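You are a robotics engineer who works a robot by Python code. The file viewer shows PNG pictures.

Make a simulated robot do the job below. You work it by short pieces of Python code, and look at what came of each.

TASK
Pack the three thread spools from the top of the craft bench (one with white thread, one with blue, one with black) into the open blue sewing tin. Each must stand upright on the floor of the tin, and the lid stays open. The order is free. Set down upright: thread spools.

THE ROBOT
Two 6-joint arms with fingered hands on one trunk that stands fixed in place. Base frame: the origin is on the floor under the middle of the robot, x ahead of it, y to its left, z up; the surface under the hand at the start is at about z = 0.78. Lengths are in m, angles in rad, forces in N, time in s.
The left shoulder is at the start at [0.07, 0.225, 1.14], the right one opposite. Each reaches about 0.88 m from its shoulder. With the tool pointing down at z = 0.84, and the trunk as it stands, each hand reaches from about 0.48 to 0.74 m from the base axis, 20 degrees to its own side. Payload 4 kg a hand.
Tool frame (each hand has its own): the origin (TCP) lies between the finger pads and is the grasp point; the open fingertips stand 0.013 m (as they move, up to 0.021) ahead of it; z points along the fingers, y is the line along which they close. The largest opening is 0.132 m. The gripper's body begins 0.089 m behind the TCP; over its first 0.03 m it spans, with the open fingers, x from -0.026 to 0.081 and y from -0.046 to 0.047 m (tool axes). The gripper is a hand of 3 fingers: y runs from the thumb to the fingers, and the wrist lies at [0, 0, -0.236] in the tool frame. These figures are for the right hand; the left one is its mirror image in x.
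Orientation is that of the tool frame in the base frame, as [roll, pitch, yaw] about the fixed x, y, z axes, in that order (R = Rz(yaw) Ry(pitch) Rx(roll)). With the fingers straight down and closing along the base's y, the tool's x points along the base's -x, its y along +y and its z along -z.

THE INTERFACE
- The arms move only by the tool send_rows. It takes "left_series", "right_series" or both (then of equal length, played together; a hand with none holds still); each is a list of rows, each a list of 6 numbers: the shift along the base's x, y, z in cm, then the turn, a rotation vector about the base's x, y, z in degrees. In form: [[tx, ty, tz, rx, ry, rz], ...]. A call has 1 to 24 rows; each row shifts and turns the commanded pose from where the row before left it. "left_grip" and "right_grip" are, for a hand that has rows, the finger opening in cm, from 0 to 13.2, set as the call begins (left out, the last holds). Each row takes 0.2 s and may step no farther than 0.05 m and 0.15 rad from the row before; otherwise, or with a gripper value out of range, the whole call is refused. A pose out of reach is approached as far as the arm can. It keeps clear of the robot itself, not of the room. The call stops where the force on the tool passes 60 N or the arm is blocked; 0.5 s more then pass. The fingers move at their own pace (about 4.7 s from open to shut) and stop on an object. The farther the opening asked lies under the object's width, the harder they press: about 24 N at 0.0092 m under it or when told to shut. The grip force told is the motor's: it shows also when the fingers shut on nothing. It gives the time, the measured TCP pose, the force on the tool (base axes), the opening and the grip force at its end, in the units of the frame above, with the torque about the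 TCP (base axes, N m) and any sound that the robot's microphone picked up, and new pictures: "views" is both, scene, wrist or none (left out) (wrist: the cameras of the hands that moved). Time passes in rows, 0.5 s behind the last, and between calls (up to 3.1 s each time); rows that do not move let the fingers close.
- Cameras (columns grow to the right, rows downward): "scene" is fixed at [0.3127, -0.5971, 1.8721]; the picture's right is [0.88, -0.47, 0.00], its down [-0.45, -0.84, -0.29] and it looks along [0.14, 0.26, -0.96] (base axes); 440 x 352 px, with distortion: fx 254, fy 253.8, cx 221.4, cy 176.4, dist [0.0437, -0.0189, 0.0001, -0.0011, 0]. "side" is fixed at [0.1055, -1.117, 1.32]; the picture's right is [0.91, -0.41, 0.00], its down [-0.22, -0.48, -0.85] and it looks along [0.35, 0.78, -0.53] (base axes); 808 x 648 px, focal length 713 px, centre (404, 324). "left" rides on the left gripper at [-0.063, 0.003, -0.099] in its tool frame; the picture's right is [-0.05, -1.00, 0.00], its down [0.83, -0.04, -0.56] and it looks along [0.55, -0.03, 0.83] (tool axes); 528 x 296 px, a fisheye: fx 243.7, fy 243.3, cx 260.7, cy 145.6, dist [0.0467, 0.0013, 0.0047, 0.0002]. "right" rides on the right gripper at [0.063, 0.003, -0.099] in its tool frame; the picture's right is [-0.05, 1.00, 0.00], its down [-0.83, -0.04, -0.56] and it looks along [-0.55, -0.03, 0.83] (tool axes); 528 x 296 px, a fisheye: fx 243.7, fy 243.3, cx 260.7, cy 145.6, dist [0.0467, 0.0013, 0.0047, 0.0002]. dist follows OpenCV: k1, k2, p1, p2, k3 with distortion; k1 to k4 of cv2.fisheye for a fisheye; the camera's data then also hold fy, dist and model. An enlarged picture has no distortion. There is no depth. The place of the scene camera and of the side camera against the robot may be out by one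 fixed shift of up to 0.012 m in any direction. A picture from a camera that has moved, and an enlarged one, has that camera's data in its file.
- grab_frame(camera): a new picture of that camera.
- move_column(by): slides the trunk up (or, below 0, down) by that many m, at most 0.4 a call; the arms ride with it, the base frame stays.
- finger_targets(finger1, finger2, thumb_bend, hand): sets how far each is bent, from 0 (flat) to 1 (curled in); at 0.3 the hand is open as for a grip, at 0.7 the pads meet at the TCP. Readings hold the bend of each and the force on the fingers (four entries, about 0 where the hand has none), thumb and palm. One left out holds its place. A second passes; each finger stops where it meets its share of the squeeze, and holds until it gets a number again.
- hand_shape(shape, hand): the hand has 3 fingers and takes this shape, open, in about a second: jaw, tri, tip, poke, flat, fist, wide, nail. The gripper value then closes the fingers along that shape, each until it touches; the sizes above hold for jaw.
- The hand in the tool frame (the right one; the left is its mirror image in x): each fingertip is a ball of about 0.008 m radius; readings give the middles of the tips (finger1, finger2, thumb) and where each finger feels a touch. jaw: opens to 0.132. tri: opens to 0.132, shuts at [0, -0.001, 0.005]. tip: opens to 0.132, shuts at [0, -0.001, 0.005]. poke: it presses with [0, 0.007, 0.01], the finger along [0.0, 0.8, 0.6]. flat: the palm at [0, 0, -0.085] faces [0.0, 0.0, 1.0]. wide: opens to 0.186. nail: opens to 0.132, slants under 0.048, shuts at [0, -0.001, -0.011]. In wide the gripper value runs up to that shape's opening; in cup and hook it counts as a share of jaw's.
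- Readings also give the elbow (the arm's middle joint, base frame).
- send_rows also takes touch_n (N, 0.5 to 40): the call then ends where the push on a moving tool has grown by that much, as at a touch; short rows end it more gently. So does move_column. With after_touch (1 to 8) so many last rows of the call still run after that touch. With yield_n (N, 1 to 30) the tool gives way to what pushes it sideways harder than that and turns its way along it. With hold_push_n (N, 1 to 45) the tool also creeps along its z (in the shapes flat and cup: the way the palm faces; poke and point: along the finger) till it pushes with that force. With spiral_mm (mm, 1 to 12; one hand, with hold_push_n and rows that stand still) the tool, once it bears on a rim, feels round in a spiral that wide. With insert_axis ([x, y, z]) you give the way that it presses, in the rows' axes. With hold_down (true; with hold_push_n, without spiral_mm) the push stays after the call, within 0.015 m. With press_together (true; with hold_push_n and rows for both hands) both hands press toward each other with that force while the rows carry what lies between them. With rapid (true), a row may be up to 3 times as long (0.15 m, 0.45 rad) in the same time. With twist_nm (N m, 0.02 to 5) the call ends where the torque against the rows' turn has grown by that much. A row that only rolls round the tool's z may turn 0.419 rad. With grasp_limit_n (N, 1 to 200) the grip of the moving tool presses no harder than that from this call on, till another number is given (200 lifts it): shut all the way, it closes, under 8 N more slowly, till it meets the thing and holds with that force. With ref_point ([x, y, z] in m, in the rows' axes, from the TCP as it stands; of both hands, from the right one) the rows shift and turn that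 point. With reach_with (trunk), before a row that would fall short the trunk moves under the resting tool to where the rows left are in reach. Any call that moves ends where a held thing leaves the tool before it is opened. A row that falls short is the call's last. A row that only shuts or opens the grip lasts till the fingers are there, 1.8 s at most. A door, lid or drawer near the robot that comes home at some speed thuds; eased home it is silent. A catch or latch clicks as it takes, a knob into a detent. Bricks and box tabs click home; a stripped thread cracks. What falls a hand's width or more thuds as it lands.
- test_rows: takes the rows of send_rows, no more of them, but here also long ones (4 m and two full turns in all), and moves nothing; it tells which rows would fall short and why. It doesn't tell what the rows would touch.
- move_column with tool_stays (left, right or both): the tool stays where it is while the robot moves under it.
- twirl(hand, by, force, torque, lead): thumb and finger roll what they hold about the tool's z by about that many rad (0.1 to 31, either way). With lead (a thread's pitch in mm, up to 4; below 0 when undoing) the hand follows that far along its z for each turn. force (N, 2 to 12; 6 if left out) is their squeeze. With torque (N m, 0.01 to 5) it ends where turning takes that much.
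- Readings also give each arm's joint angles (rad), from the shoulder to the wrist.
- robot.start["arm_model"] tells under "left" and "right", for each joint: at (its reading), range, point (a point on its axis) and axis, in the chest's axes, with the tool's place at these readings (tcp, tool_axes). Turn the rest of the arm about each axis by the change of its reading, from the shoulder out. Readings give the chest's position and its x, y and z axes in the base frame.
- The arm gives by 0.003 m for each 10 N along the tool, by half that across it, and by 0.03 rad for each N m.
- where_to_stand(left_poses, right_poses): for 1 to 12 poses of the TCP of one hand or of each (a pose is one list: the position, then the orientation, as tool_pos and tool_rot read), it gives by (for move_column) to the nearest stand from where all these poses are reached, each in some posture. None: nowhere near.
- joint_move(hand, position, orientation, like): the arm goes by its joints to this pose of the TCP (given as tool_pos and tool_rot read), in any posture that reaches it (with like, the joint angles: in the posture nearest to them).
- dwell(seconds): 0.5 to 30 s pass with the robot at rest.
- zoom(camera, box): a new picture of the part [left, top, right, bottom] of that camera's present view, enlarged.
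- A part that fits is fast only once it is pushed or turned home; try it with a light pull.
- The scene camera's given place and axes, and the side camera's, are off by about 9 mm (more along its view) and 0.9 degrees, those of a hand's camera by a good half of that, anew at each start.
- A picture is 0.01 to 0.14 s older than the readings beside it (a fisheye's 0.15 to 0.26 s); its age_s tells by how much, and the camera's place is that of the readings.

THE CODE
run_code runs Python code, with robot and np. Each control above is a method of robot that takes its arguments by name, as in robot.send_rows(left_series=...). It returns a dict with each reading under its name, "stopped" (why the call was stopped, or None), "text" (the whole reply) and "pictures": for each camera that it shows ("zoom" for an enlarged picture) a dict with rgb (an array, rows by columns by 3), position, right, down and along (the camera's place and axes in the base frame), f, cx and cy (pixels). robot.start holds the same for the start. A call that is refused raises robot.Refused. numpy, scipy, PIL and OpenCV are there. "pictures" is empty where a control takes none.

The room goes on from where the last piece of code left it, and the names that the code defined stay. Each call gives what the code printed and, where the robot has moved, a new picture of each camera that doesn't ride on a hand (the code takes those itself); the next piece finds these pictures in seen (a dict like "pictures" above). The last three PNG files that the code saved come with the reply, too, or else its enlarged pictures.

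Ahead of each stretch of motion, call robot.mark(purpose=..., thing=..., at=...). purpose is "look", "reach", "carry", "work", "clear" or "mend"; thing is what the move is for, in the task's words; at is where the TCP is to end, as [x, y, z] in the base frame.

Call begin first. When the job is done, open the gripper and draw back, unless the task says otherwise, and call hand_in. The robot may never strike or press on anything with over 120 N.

Request:
begin()

```text
The code runs in /workdir/runs/start0.
time: 0.0
left_tool_pos: [0.6587, 0.2234, 0.9816]
left_tool_rot: [-3.141, -0.002, 3.14]
left_wrist_force: [0.1, 0.6, -0.8]
left_wrist_torque: [0.01, -0.02, -0.03]
left_width: 0.1317
left_gripper_force: 0.1
left_shape: jaw
left_bend: [0.3, 0.3, 0.3]
left_finger forces: [0.1, 0.1, 0.1, 0.1, 0.0, 0.1]
left_fingertips: [[-0.0129, 0.074, 0.0045], [0.0118, 0.0737, 0.0049], [0.0001, -0.0746, 0.0037]]
left_joint angles: [2.286, 0.0, 0.0, 1.124, 0.0, -1.145, 1.571]
left_elbow: [0.3337, 0.2252, 1.3273]
right_tool_pos: [0.6417, -0.0825, 0.9389]
right_tool_rot: [-3.136, 0.001, 3.131]
right_wrist_force: [-0.9, 0.4, -0.2]
right_wrist_torque: [0.0, -0.02, -0.01]
right_width: 0.1318
right_gripper_force: 0.0
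right_shape: jaw
right_bend: [0.3, 0.3, 0.3]
right_finger forces: [0.1, 0.1, 0.0, 0.0, 0.1, 0.0]
right_fingertips: [[0.0117, 0.0742, 0.0052], [-0.0117, 0.0737, 0.0051], [0.0005, -0.0754, 0.0043]]
right_joint angles: [2.25, -0.304, 0.0, 1.152, 0.204, -1.066, -1.419]
right_elbow: [0.3281, -0.1276, 1.3126]
trunk travel left (down, up): [-0.673, 0.167]
chest position: [0.0213, 0.0004, 1.1395]
chest axes: [[0.9998, 0.0, -0.0193], [0.0, 1.0, 0.0], [0.0193, 0.0, 0.9998]]
at 0 s; pictures: scene, side
```

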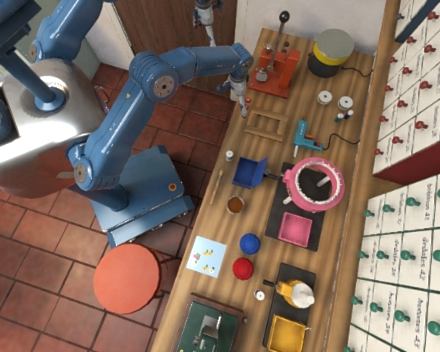

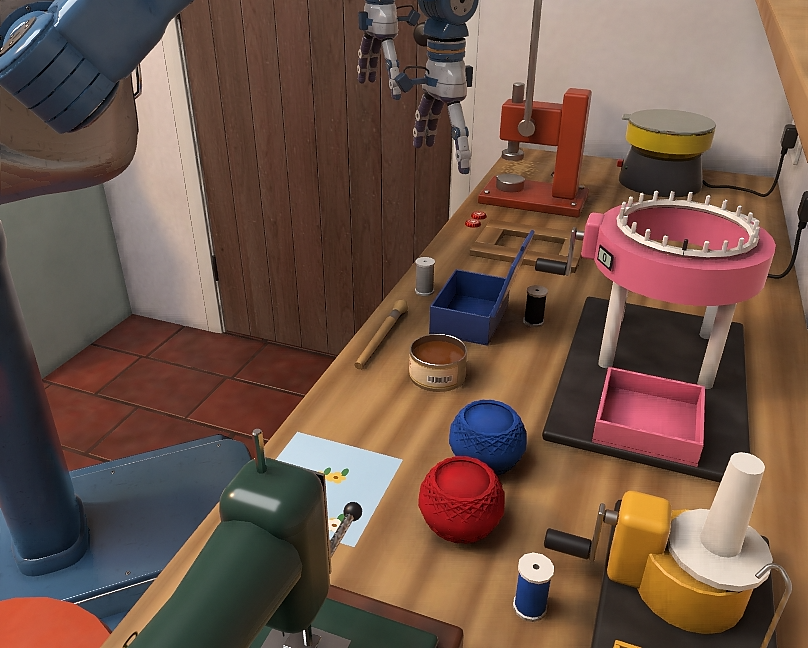

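```python
import numpy as np, cv2
from PIL import Image
print(robot.start.keys())
print(robot.start['arm_model'])
for k,v in robot.start['pictures'].items():
    print(k,{a:b for a,b in v.items() if a!='rgb'})
z1=robot.zoom(camera='side',box=[390,200,590,360])
z2=robot.zoom(camera='scene',box=[205,125,305,205])
z3=robot.zoom(camera='scene',box=[170,20,430,330])
for i,z in enumerate([z1,z2,z3]):
    p=z['pictures']['zoom']; print({a:b for a,b in p.items() if a!='rgb'},p['rgb'].shape)
    Image.fromarray(p['rgb']).save(f'z{i}.png')
```

```text
dict_keys(['stopped', 'text', 'time', 'left_tool_pos', 'left_tool_rot', 'left_wrist_force', 'left_wrist_torque', 'left_width', 'left_gripper_force', 'left_shape', 'left_bend', 'left_finger forces', 'left_fingertips', 'left_joint angles', 'left_elbow', 'right_tool_pos', 'right_tool_rot', 'right_wrist_force', 'right_wrist_torque', 'right_width', 'right_gripper_force', 'right_shape', 'right_bend', 'right_finger forces', 'right_fingertips', 'right_joint angles', 'right_elbow', 'trunk travel left (down, up)', 'chest position', 'chest axes', 'pictures', 'arm_model'])
{'left': {'at': [2.28656, 0.0, 0.0, 1.12399, -0.00017, -1.14529, 1.57097], 'range': [[-1.15192, 2.96706], [-0.40143, 2.56563], [0.0, 0.0], [0.03491, 2.51327], [-2.86234, 2.86234], [-2.00713, 2.00713], [-3.00197, 3.00197]], 'point': [[0.048, 0.155, 0.0014], [0.048, 0.225, 0.0014], [0.1198, 0.225, 0.0663], [0.3074, 0.225, 0.1954], [0.4128, 0.225, 0.1847], [0.6125, 0.225, 0.1028], [0.6145, 0.225, 0.0479]], 'axis': [[0.0, -1.0, 0.0], [-0.6707, 0.0, 0.7418], [0.0, 0.0, 0.0], [0.0, 1.0, 0.0], [-0.9253, 0.0, 0.3792], [-0.0001, -1.0, -0.0002], [-0.0366, -0.0002, 0.9993]], 'slides': [False, False, False, False, False, False, False], 'tcp': [0.6212, 0.225, -0.1334], 'tool_axes': [[-0.9993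, -0.0001, -0.0366], [-0.0001, 1.0, 0.0002], [0.0366, 0.0002, -0.9993]]}, 'right': {'at': [2.24903, -0.30351, 0.0, 1.15122, 0.20438, -1.0657, -1.4193], 'range': [[-1.15192, 2.96706], [-0.40143, 2.56563], [0.0, 0.0], [0.03491, 2.51327], [-2.86234, 2.86234], [-2.00713, 2.00713], [-3.00197, 3.00197]], 'point': [[0.048, -0.155, 0.0014], [0.048, -0.225, 0.0013], [0.1188, -0.1961, 0.0607], [0.3032, -0.1286, 0.1761], [0.4053, -0.1081, 0.1565], [0.5962, -0.0818, 0.0593], [0.5984, -0.0821, 0.0043]], 'axis': [[0.0, -1.0, 0.0], [0.6423, 0.0, -0.7665], [0.0, 0.0, 0.0], [-0.229, 0.9543, -0.1919], [0.8845, 0.1217, -0.4503], [0.1418, -0.9898, 0.0109], [0.0391, -0.0054, -0.9992]], 'slides': [False, False, False, False, False, False, False], 'tcp': [0.6054, -0.0831, -0.1769], 'tool_axes': [[-0.9992, 0.0089, -0.0391], [0.0091, 0.9999, -0.005], [0.0391, -0.0054, -0.9992]]}}
scene {'position': array([ 0.3127, -0.5971,  1.8721]), 'right': array([ 0.8802, -0.4746,  0.    ]), 'down': array([-0.4537, -0.8414, -0.2937]), 'along': array([ 0.1394,  0.2586, -0.9559]), 'f': 254.0, 'cx': 221.4, 'cy': 176.4, 'fy': 253.8, 'dist': array([ 0.0437, -0.0189,  0.0001, -0.0011,  0.    ]), 'model': 'radial', 'age_s': 0.095}
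right {'position': array([ 0.5791, -0.0792,  1.039 ]), 'right': array([ 0.0599,  0.9982, -0.0041]), 'down': array([ 0.8307, -0.0476,  0.5547]), 'along': array([ 0.5535, -0.0367, -0.832 ]), 'f': 243.7, 'cx': 260.7, 'cy': 145.6, 'fy': 243.3, 'dist': array([0.0467, 0.0013, 0.0047, 0.0002]), 'model': 'fisheye', 'age_s': 0.182}
left {'position': array([0.7231, 0.2303, 1.0805]), 'right': array([ 5.290e-02, -9.986e-01,  8.000e-04]), 'down': array([-0.8291, -0.0435,  0.5574]), 'along': array([-0.5565, -0.0302, -0.8303]), 'f': 243.7, 'cx': 260.7, 'cy': 145.6, 'fy': 243.3, 'dist': array([0.0467, 0.0013, 0.0047, 0.0002]), 'model': 'fisheye', 'age_s': 0.217}
side {'position': array([ 0.1055, -1.117 ,  1.32  ]), 'right': array([ 0.912 , -0.4102,  0.    ]), 'down': array([-0.2153, -0.4788, -0.8511]), 'along': array([ 0.3491,  0.7762, -0.525 ]), 'f': 712.7, 'cx': 404.0, 'cy': 324.0, 'age_s': 0.101}
{'position': array([ 0.1055, -1.117 ,  1.32  ]), 'right': array([ 0.912 , -0.4102,  0.    ]), 'down': array([-0.2153, -0.4788, -0.8511]), 'along': array([ 0.3491,  0.7762, -0.525 ]), 'f': 2879.3, 'cx': 56.6, 'cy': 501.8, 'age_s': 0.101} (648, 808, 3)
{'position': array([ 0.3127, -0.5971,  1.8721]), 'right': array([ 0.8802, -0.4746,  0.    ]), 'down': array([-0.4537, -0.8414, -0.2937]), 'along': array([ 0.1394,  0.2586, -0.9559]), 'f': 1114.7, 'cx': 73.0, 'cy': 225.1, 'age_s': 0.095} (351, 440, 3)
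{'position': array([ 0.3127, -0.5971,  1.8721]), 'right': array([ 0.8802, -0.4746,  0.    ]), 'down': array([-0.4537, -0.8414, -0.2937]), 'along': array([ 0.1394,  0.2586, -0.9559]), 'f': 291.4, 'cx': 189.6, 'cy': 176.9, 'age_s': 0.095} (351, 440, 3)
at 0 s; pictures: z0.png, z1.png, z2.png
```

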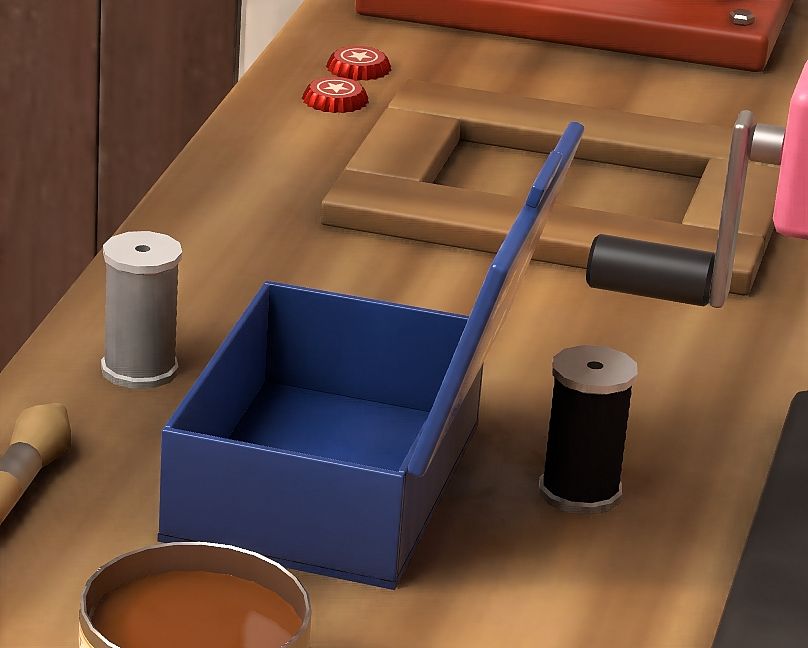

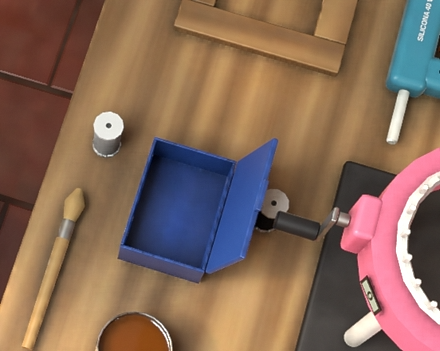

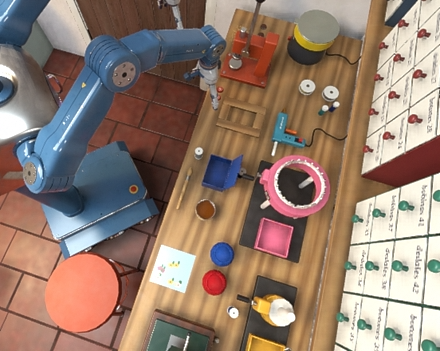

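```python
Z={}
def zoom(name,cam,box,scale=1):
    z=robot.zoom(camera=cam,box=box); p=z['pictures']['zoom']; Z[name]=p
    im=Image.fromarray(p['rgb'])
    if scale!=1: im=im.resize((int(im.width*scale),int(im.height*scale)),Image.LANCZOS)
    im.save(name+'.png'); print(name,{a:b for a,b in p.items() if a not in('rgb',)},p['rgb'].shape)
    return p
Z['side_tin']=z1['pictures']['zoom'];Z['scene_tin']=z2['pictures']['zoom']
zoom('sc_far','scene',[295,70,375,134],2)
zoom('sc_blue','scene',[225,255,305,319],2)
zoom('sd_blue','side',[460,500,645,648])
```

```text
sc_far {'position': array([ 0.3127, -0.5971,  1.8721]), 'right': array([ 0.8802, -0.4746,  0.    ]), 'down': array([-0.4537, -0.8414, -0.2937]), 'along': array([ 0.1394,  0.2586, -0.9559]), 'f': 1399.9, 'cx': -399.4, 'cy': 581.5, 'age_s': 0.095} (351, 440, 3)
sc_blue {'position': array([ 0.3127, -0.5971,  1.8721]), 'right': array([ 0.8802, -0.4746,  0.    ]), 'down': array([-0.4537, -0.8414, -0.2937]), 'along': array([ 0.1394,  0.2586, -0.9559]), 'f': 1408.2, 'cx': -20.3, 'cy': -432.1, 'age_s': 0.095} (351, 440, 3)
sd_blue {'position': array([ 0.1055, -1.117 ,  1.32  ]), 'right': array([ 0.912 , -0.4102,  0.    ]), 'down': array([-0.2153, -0.4788, -0.8511]), 'along': array([ 0.3491,  0.7762, -0.525 ]), 'f': 3112.7, 'cx': -244.6, 'cy': -767.1, 'age_s': 0.101} (648, 808, 3)
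at 0 s; pictures: sc_far.png, sc_blue.png, sd_blue.png
```

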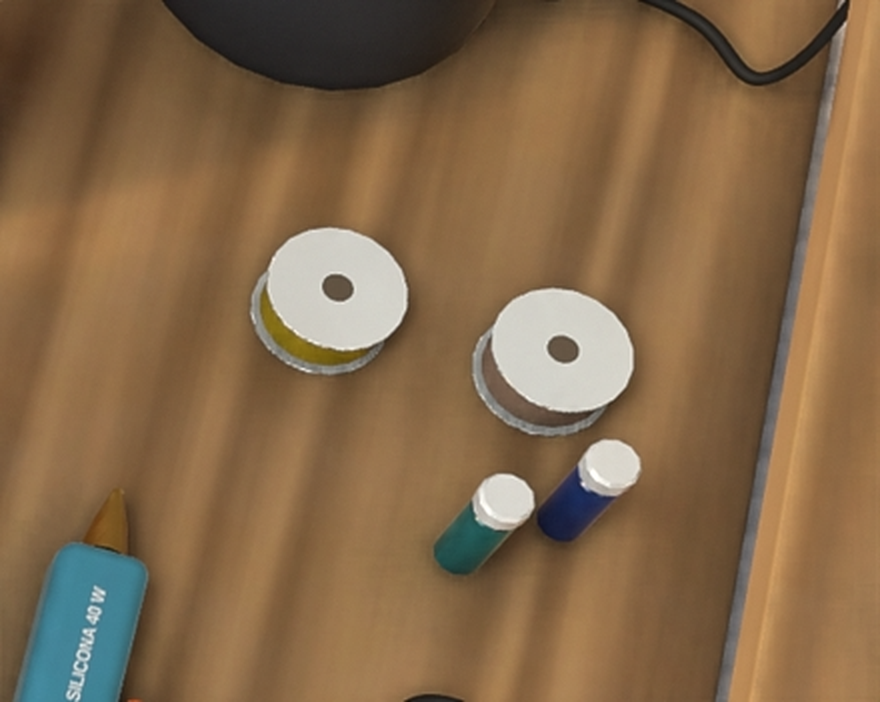

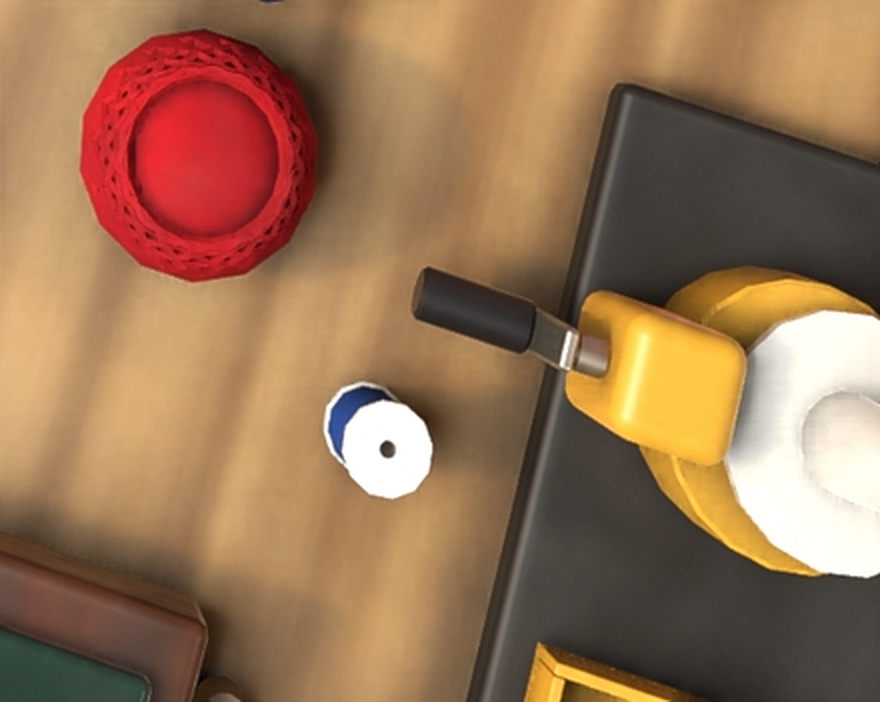

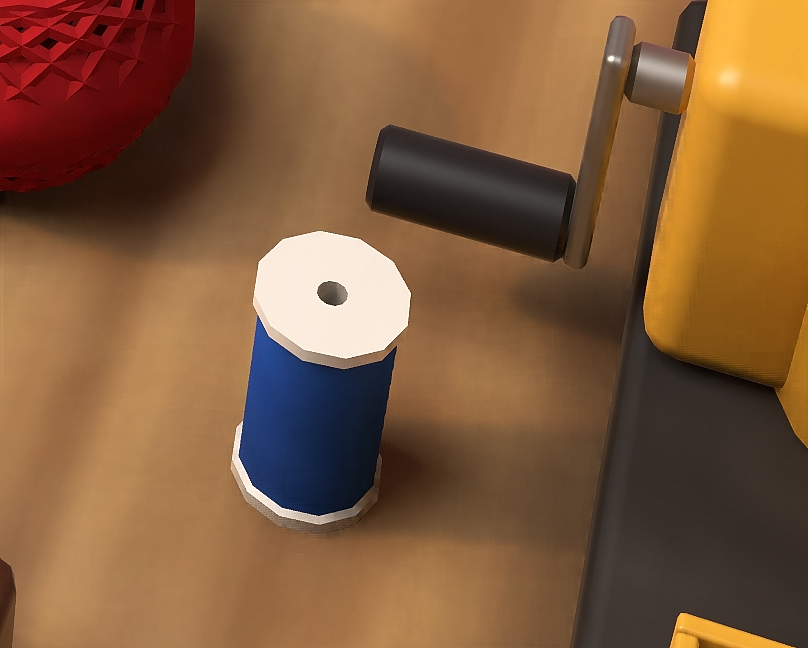

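```python
for c in ['left','right']:
    p=robot.start['pictures'][c]
    Image.fromarray(p['rgb']).resize((1056,592),Image.LANCZOS).save(c+'.png')
zoom('sc_tin2','scene',[218,138,293,198],2)
```

```text
sc_tin2 {'position': array([ 0.3127, -0.5971,  1.8721]), 'right': array([ 0.8802, -0.4746,  0.    ]), 'down': array([-0.4537, -0.8414, -0.2937]), 'along': array([ 0.1394,  0.2586, -0.9559]), 'f': 1484.8, 'cx': 20.9, 'cy': 224.4, 'age_s': 0.095} (351, 440, 3)
at 0 s; pictures: left.png, right.png, sc_tin2.png
```

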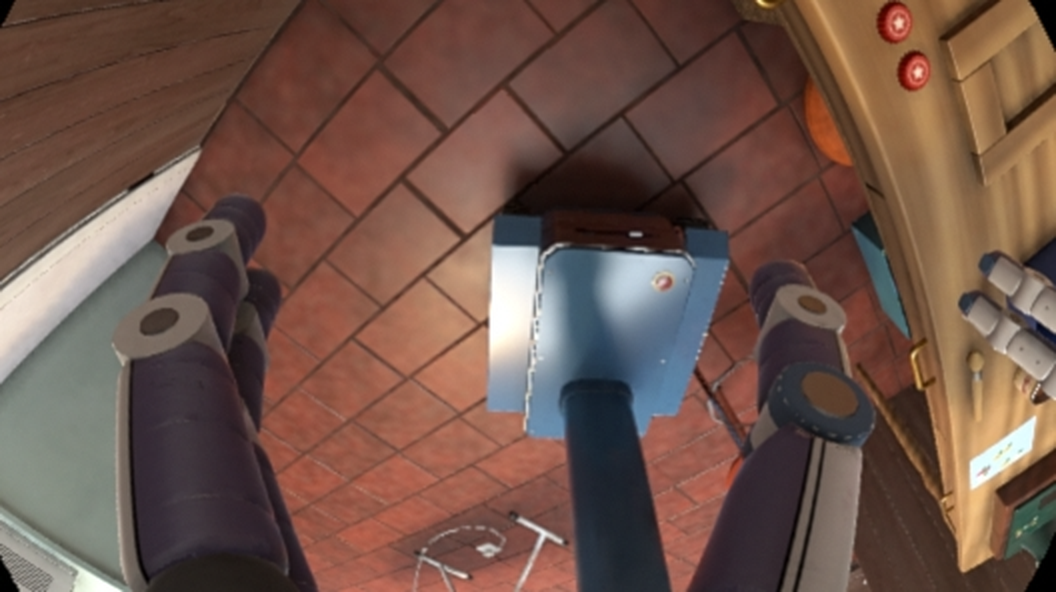

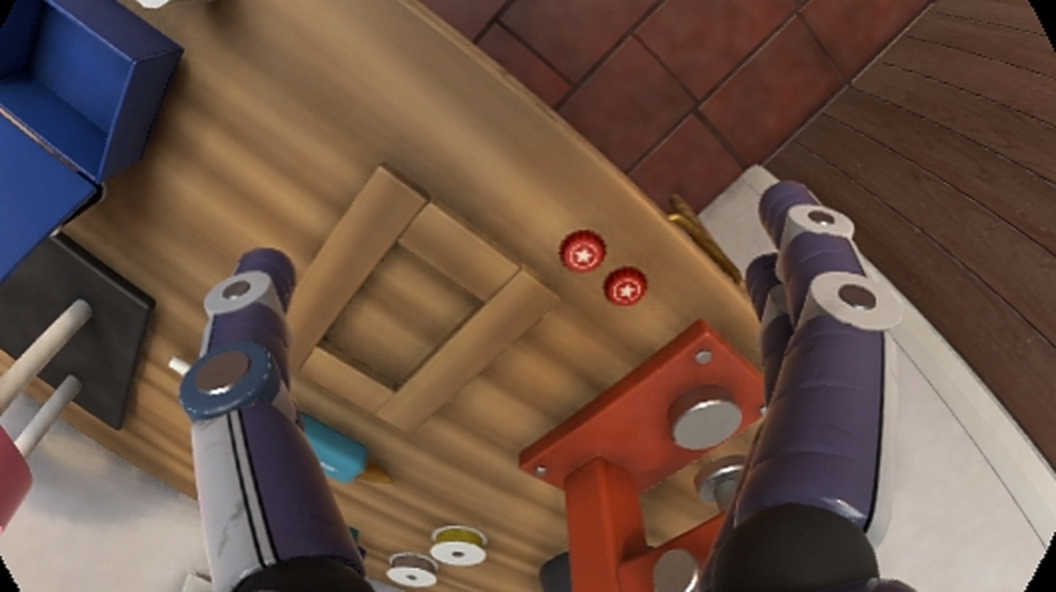

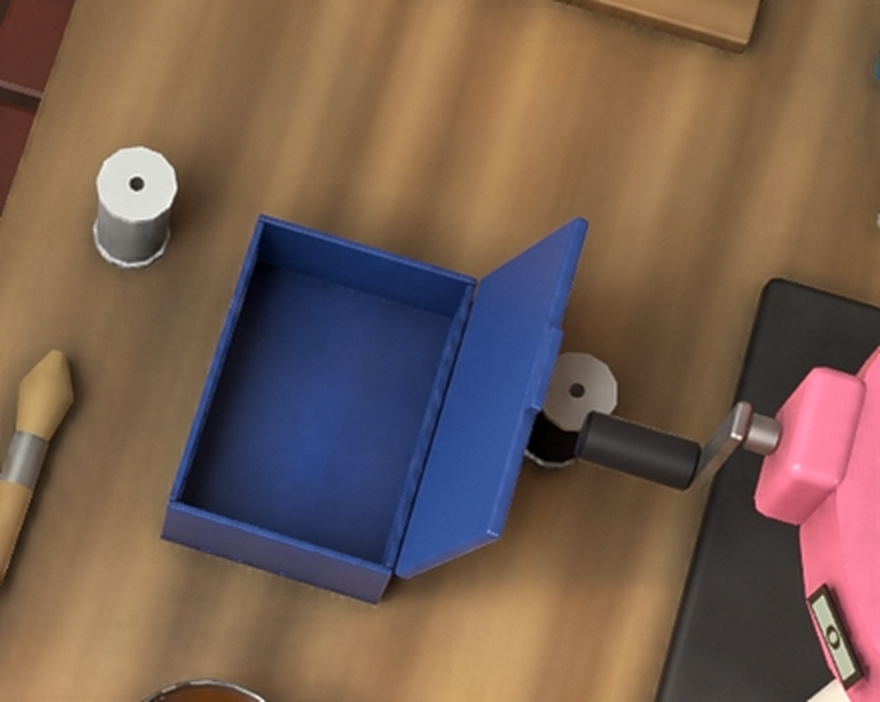

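```python
from scipy.spatial.transform import Rotation as Rot
np.set_printoptions(precision=4,suppress=True,linewidth=150)
def ray(p,u,v):
    fx=p['f']; fy=p.get('fy',fx)
    K=np.array([[fx,0,p['cx']],[0,fy,p['cy']],[0,0,1.]])
    pt=np.array([[[u,v]]],float)
    if p.get('model')=='fisheye': x,y=cv2.fisheye.undistortPoints(pt,K,np.array(p['dist'],float))[0,0]
    elif p.get('model')=='radial': x,y=cv2.undistortPoints(pt,K,np.array(p['dist'],float))[0,0]
    else: x,y=(u-p['cx'])/fx,(v-p['cy'])/fy
    d=x*p['right']+y*p['down']+p['along']
    return np.array(p['position']),d/np.linalg.norm(d)
def proj(p,X):
    d=np.asarray(X,float)-p['position']; c=np.array([d@p['right'],d@p['down'],d@p['along']])
    fx=p['f']; fy=p.get('fy',fx)
    x,y=c[0]/c[2],c[1]/c[2]
    if p.get('model')=='fisheye':
        r=np.hypot(c[0],c[1]); th=np.arctan2(r,c[2]); k=p['dist']
        td=th*(1+k[0]*th**2+k[1]*th**4+k[2]*th**6+k[3]*th**8); x,y=td*c[0]/r,td*c[1]/r
    elif p.get('model')=='radial':
        k=p['dist']; r2=x*x+y*y; s=1+k[0]*r2+k[1]*r2**2+k[4]*r2**3
        x,y=x*s+2*k[2]*x*y+k[3]*(r2+2*x*x),y*s+k[2]*(r2+2*y*y)+2*k[3]*x*y
    return np.array([fx*x+p['cx'],fy*y+p['cy']])
def tri(rays):
    A=np.zeros((3,3));b=np.zeros(3)
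    for o,d in rays:
        M=np.eye(3)-np.outer(d,d);A+=M;b+=M@o
    X=np.linalg.solve(A,b)
    return X,[np.linalg.norm(np.cross(X-o,d)) for o,d in rays]
def onz(r,z):
    o,d=r; return o+d*(z-o[2])/d[2]
OBS={ # name: [(pic,u,v)]
'white_top':[('sc_tin2',136.5/2,184/2),('side_tin',143,248)],
'black_top':[('sc_tin2',577/2,390/2),('side_tin',595,365)],
'blue_top':[('sc_blue',387.5/2,449/2),('sd_blue',332,293)],
'tinA_top':[('sc_tin2',261/2,215/2),('side_tin',266,282)],
'tinB_top':[('sc_tin2',170/2,501/2),('side_tin',163,429)],
'tinC_top':[('sc_tin2',391/2,569/2),('side_tin',404,473)],
'tinB_bot':[('sc_tin2',162/2,539/2),('side_tin',159,541)],
'tinC_bot':[('sc_tin2',378/2,603/2),('side_tin',396,589)],
'lid_far':[('sc_tin2',584/2,219/2),('side_tin',577,123)],
'lid_near':[('sc_tin2',495/2,534/2),('side_tin',497,266)],
'crank_end':[('sc_tin2',584/2,436/2),('side_tin',590,261)],
'crank_base':[('sc_tin2',694/2,466/2),('side_tin',711,279)],
'crank_top':[('sc_tin2',742/2,408/2),('side_tin',746,114)],
'ycrank_end':[('sc_blue',420/2,293/2),('sd_blue',376,167)],
'ycrank_base':[('sc_blue',530/2,328/2),('sd_blue',566,217)],
}
P={}
for k,o in OBS.items():
    X,e=tri([ray(Z[n],u,v) for n,u,v in o]);P[k]=X;print(k,X,np.round(e,4))
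zoom('sd_hand','side',[340,0,540,190])
zoom('sc_hand','scene',[200,55,280,125],2)
```

```text
white_top [ 0.5419 -0.2378  0.8284] [0.0046 0.0046]
black_top [ 0.646  -0.387   0.8296] [0.004 0.004]
blue_top [ 0.3721 -0.7938  0.8301] [0.0008 0.0008]
tinA_top [ 0.579  -0.2685  0.8206] [0.0048 0.0048]
tinB_top [ 0.4945 -0.3512  0.8205] [0.0039 0.0039]
tinC_top [ 0.5535 -0.4126  0.822 ] [0.0032 0.0032]
tinB_bot [ 0.4926 -0.3528  0.7761] [0.0035 0.0035]
tinC_bot [ 0.5529 -0.4138  0.7763] [0.0032 0.0032]
lid_far [ 0.6556 -0.3492  0.905 ] [0.0049 0.0049]
lid_near [ 0.5704 -0.4328  0.9056] [0.004 0.004]
crank_end [ 0.6199 -0.4141  0.8885] [0.0045 0.0045]
crank_base [ 0.6481 -0.4416  0.8888] [0.004 0.004]
crank_top [ 0.6529 -0.4413  0.9462] [0.0037 0.0037]
ycrank_end [ 0.4082 -0.7592  0.8131] [0.0002 0.0002]
ycrank_base [ 0.4359 -0.7869  0.814 ] [0.0001 0.0001]
sd_hand {'position': array([ 0.1055, -1.117 ,  1.32  ]), 'right': array([ 0.912 , -0.4102,  0.    ]), 'down': array([-0.2153, -0.4788, -0.8511]), 'along': array([ 0.3491,  0.7762, -0.525 ]), 'f': 2430.6, 'cx': 281.2, 'cy': 1105.0, 'age_s': 0.101} (648, 808, 3)
sc_hand {'position': array([ 0.3127, -0.5971,  1.8721]), 'right': array([ 0.8802, -0.4746,  0.    ]), 'down': array([-0.4537, -0.8414, -0.2937]), 'along': array([ 0.1394,  0.2586, -0.9559]), 'f': 1288.0, 'cx': 125.9, 'cy': 610.8, 'age_s': 0.095} (351, 440, 3)
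at 0 s; pictures: sd_hand.png, sc_hand.png
```

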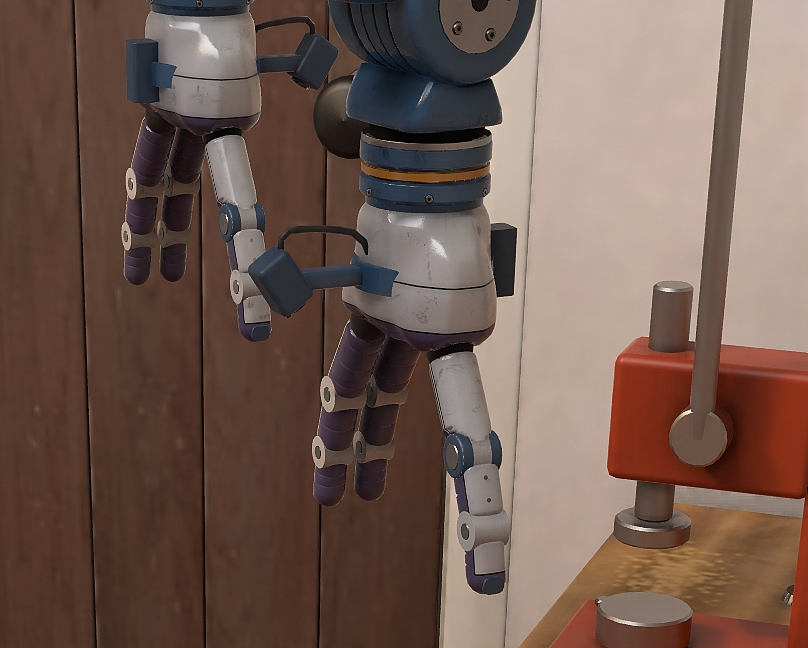

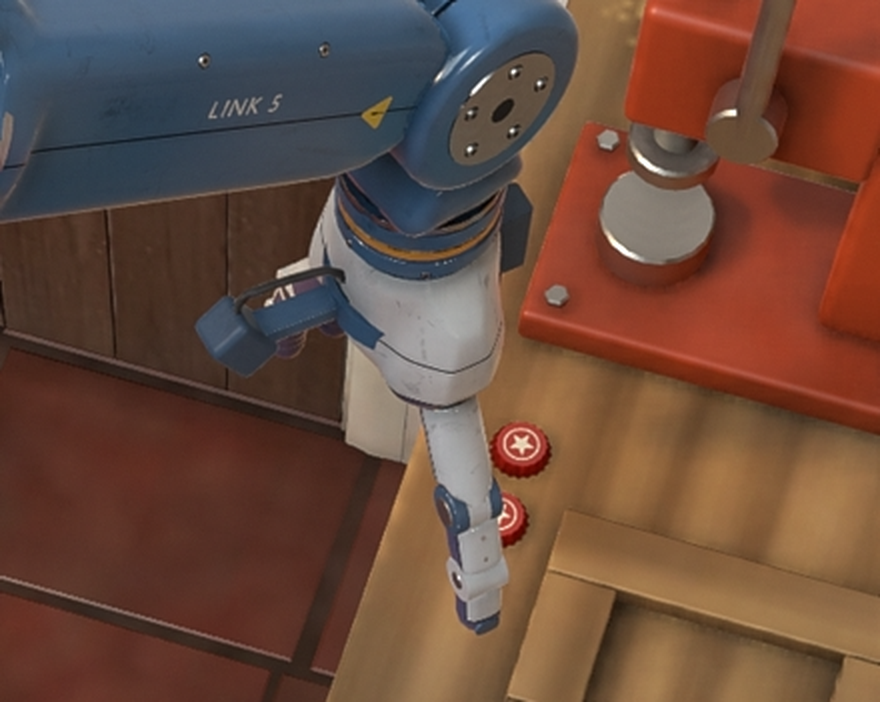

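```python
zoom('r0_tin','right',[0,0,150,130],2)
zoom('r0_mid','right',[140,60,400,250],2)
zoom('sc_mid','scene',[235,70,315,145],2)
```

```text
r0_tin {'position': array([ 0.5791, -0.0792,  1.039 ]), 'right': array([ 0.0599,  0.9982, -0.0041]), 'down': array([ 0.8307, -0.0476,  0.5547]), 'along': array([ 0.5535, -0.0367, -0.832 ]), 'f': 254.3, 'cx': 545.2, 'cy': 545.2, 'age_s': 0.182} (528, 528, 3)
r0_mid {'position': array([ 0.5791, -0.0792,  1.039 ]), 'right': array([ 0.0599,  0.9982, -0.0041]), 'down': array([ 0.8307, -0.0476,  0.5547]), 'along': array([ 0.5535, -0.0367, -0.832 ]), 'f': 426.9, 'cx': 241.3, 'cy': 242.6, 'age_s': 0.182} (528, 528, 3)
sc_mid {'position': array([ 0.3127, -0.5971,  1.8721]), 'right': array([ 0.8802, -0.4746,  0.    ]), 'down': array([-0.4537, -0.8414, -0.2937]), 'along': array([ 0.1394,  0.2586, -0.9559]), 'f': 1195.1, 'cx': -30.9, 'cy': 497.5, 'age_s': 0.095} (351, 440, 3)
at 0 s; pictures: r0_tin.png, r0_mid.png, sc_mid.png
```

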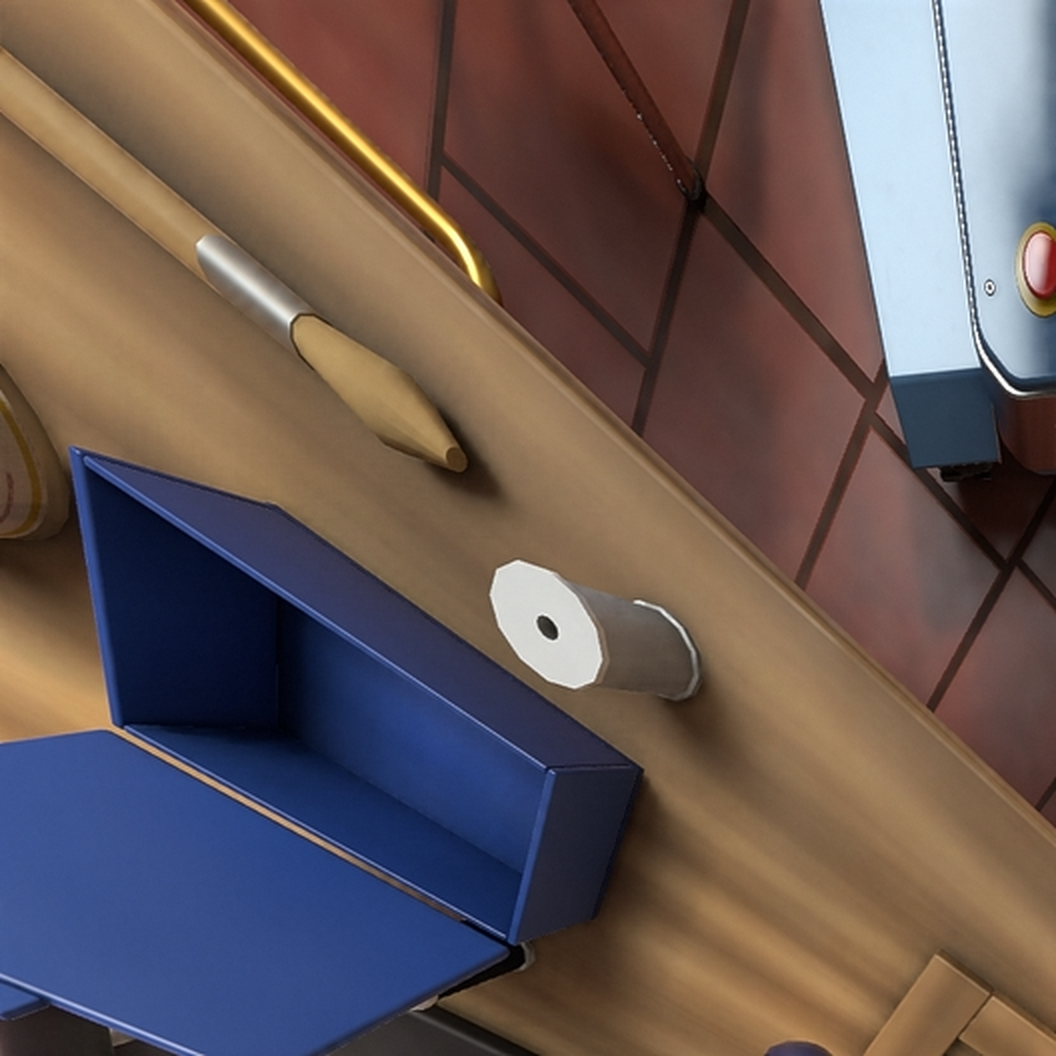

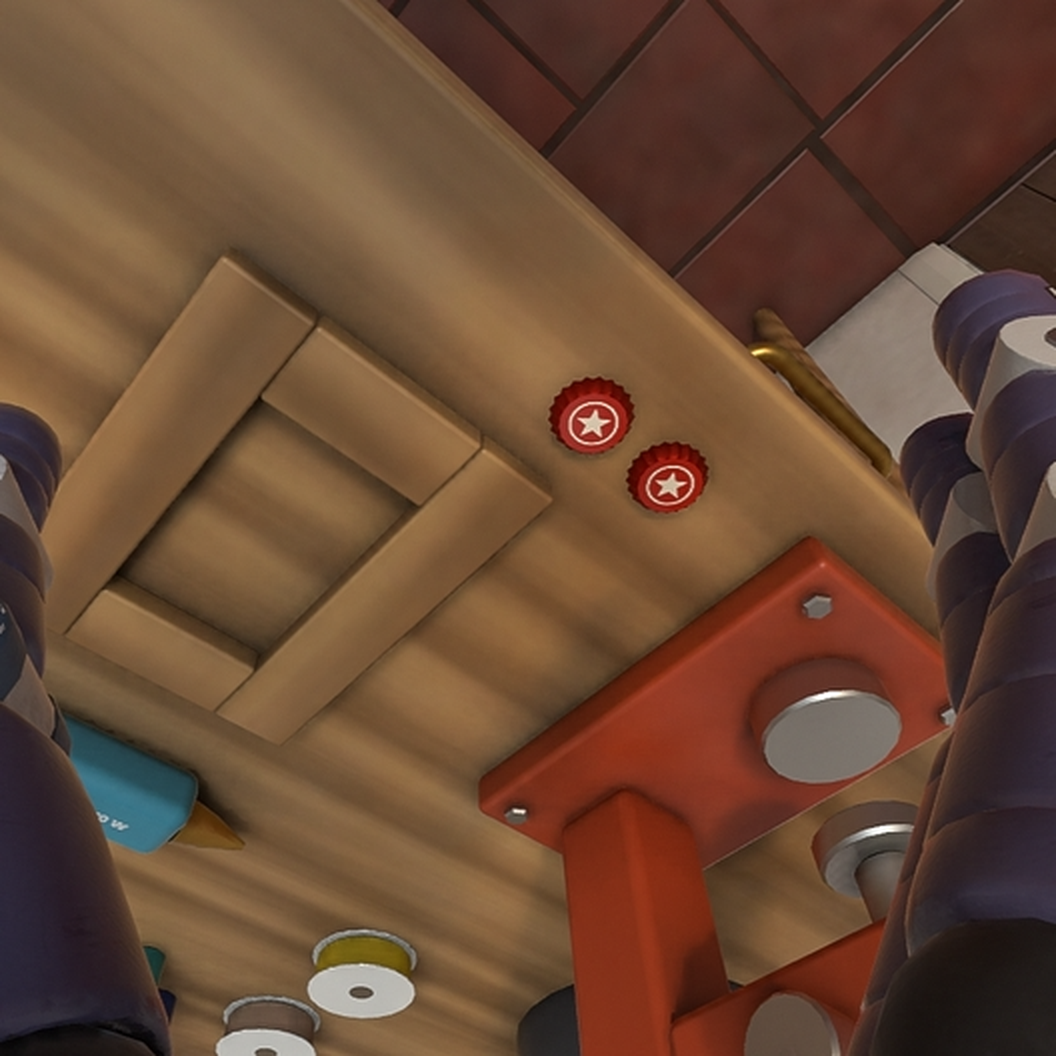

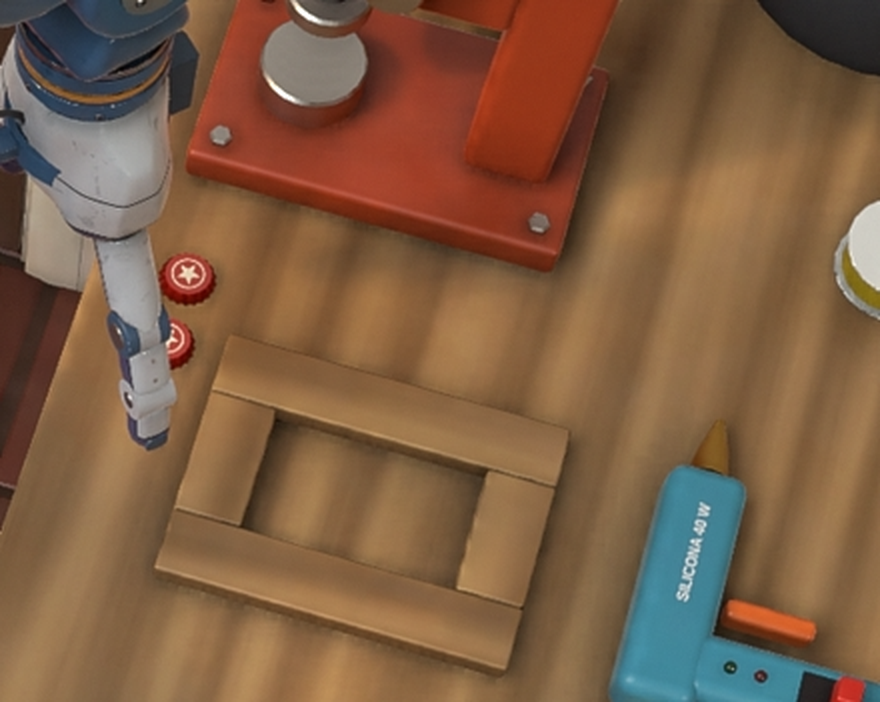

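```python
zoom('sd_mid','side',[450,160,610,288])
zoom('sd_mill','side',[520,170,800,394])
zoom('sc_mill','scene',[255,145,355,225],2)
```

```text
sd_mid {'position': array([ 0.1055, -1.117 ,  1.32  ]), 'right': array([ 0.912 , -0.4102,  0.    ]), 'down': array([-0.2153, -0.4788, -0.8511]), 'along': array([ 0.3491,  0.7762, -0.525 ]), 'f': 3599.1, 'cx': -232.3, 'cy': 829.0, 'age_s': 0.101} (648, 808, 3)
sd_mill {'position': array([ 0.1055, -1.117 ,  1.32  ]), 'right': array([ 0.912 , -0.4102,  0.    ]), 'down': array([-0.2153, -0.4788, -0.8511]), 'along': array([ 0.3491,  0.7762, -0.525 ]), 'f': 2056.6, 'cx': -334.7, 'cy': 445.2, 'age_s': 0.101} (648, 808, 3)
sc_mill {'position': array([ 0.3127, -0.5971,  1.8721]), 'right': array([ 0.8802, -0.4746,  0.    ]), 'down': array([-0.4537, -0.8414, -0.2937]), 'along': array([ 0.1394,  0.2586, -0.9559]), 'f': 1114.7, 'cx': -144.2, 'cy': 137.6, 'age_s': 0.095} (351, 440, 3)
at 0 s; pictures: sd_mid.png, sd_mill.png, sc_mill.png
```

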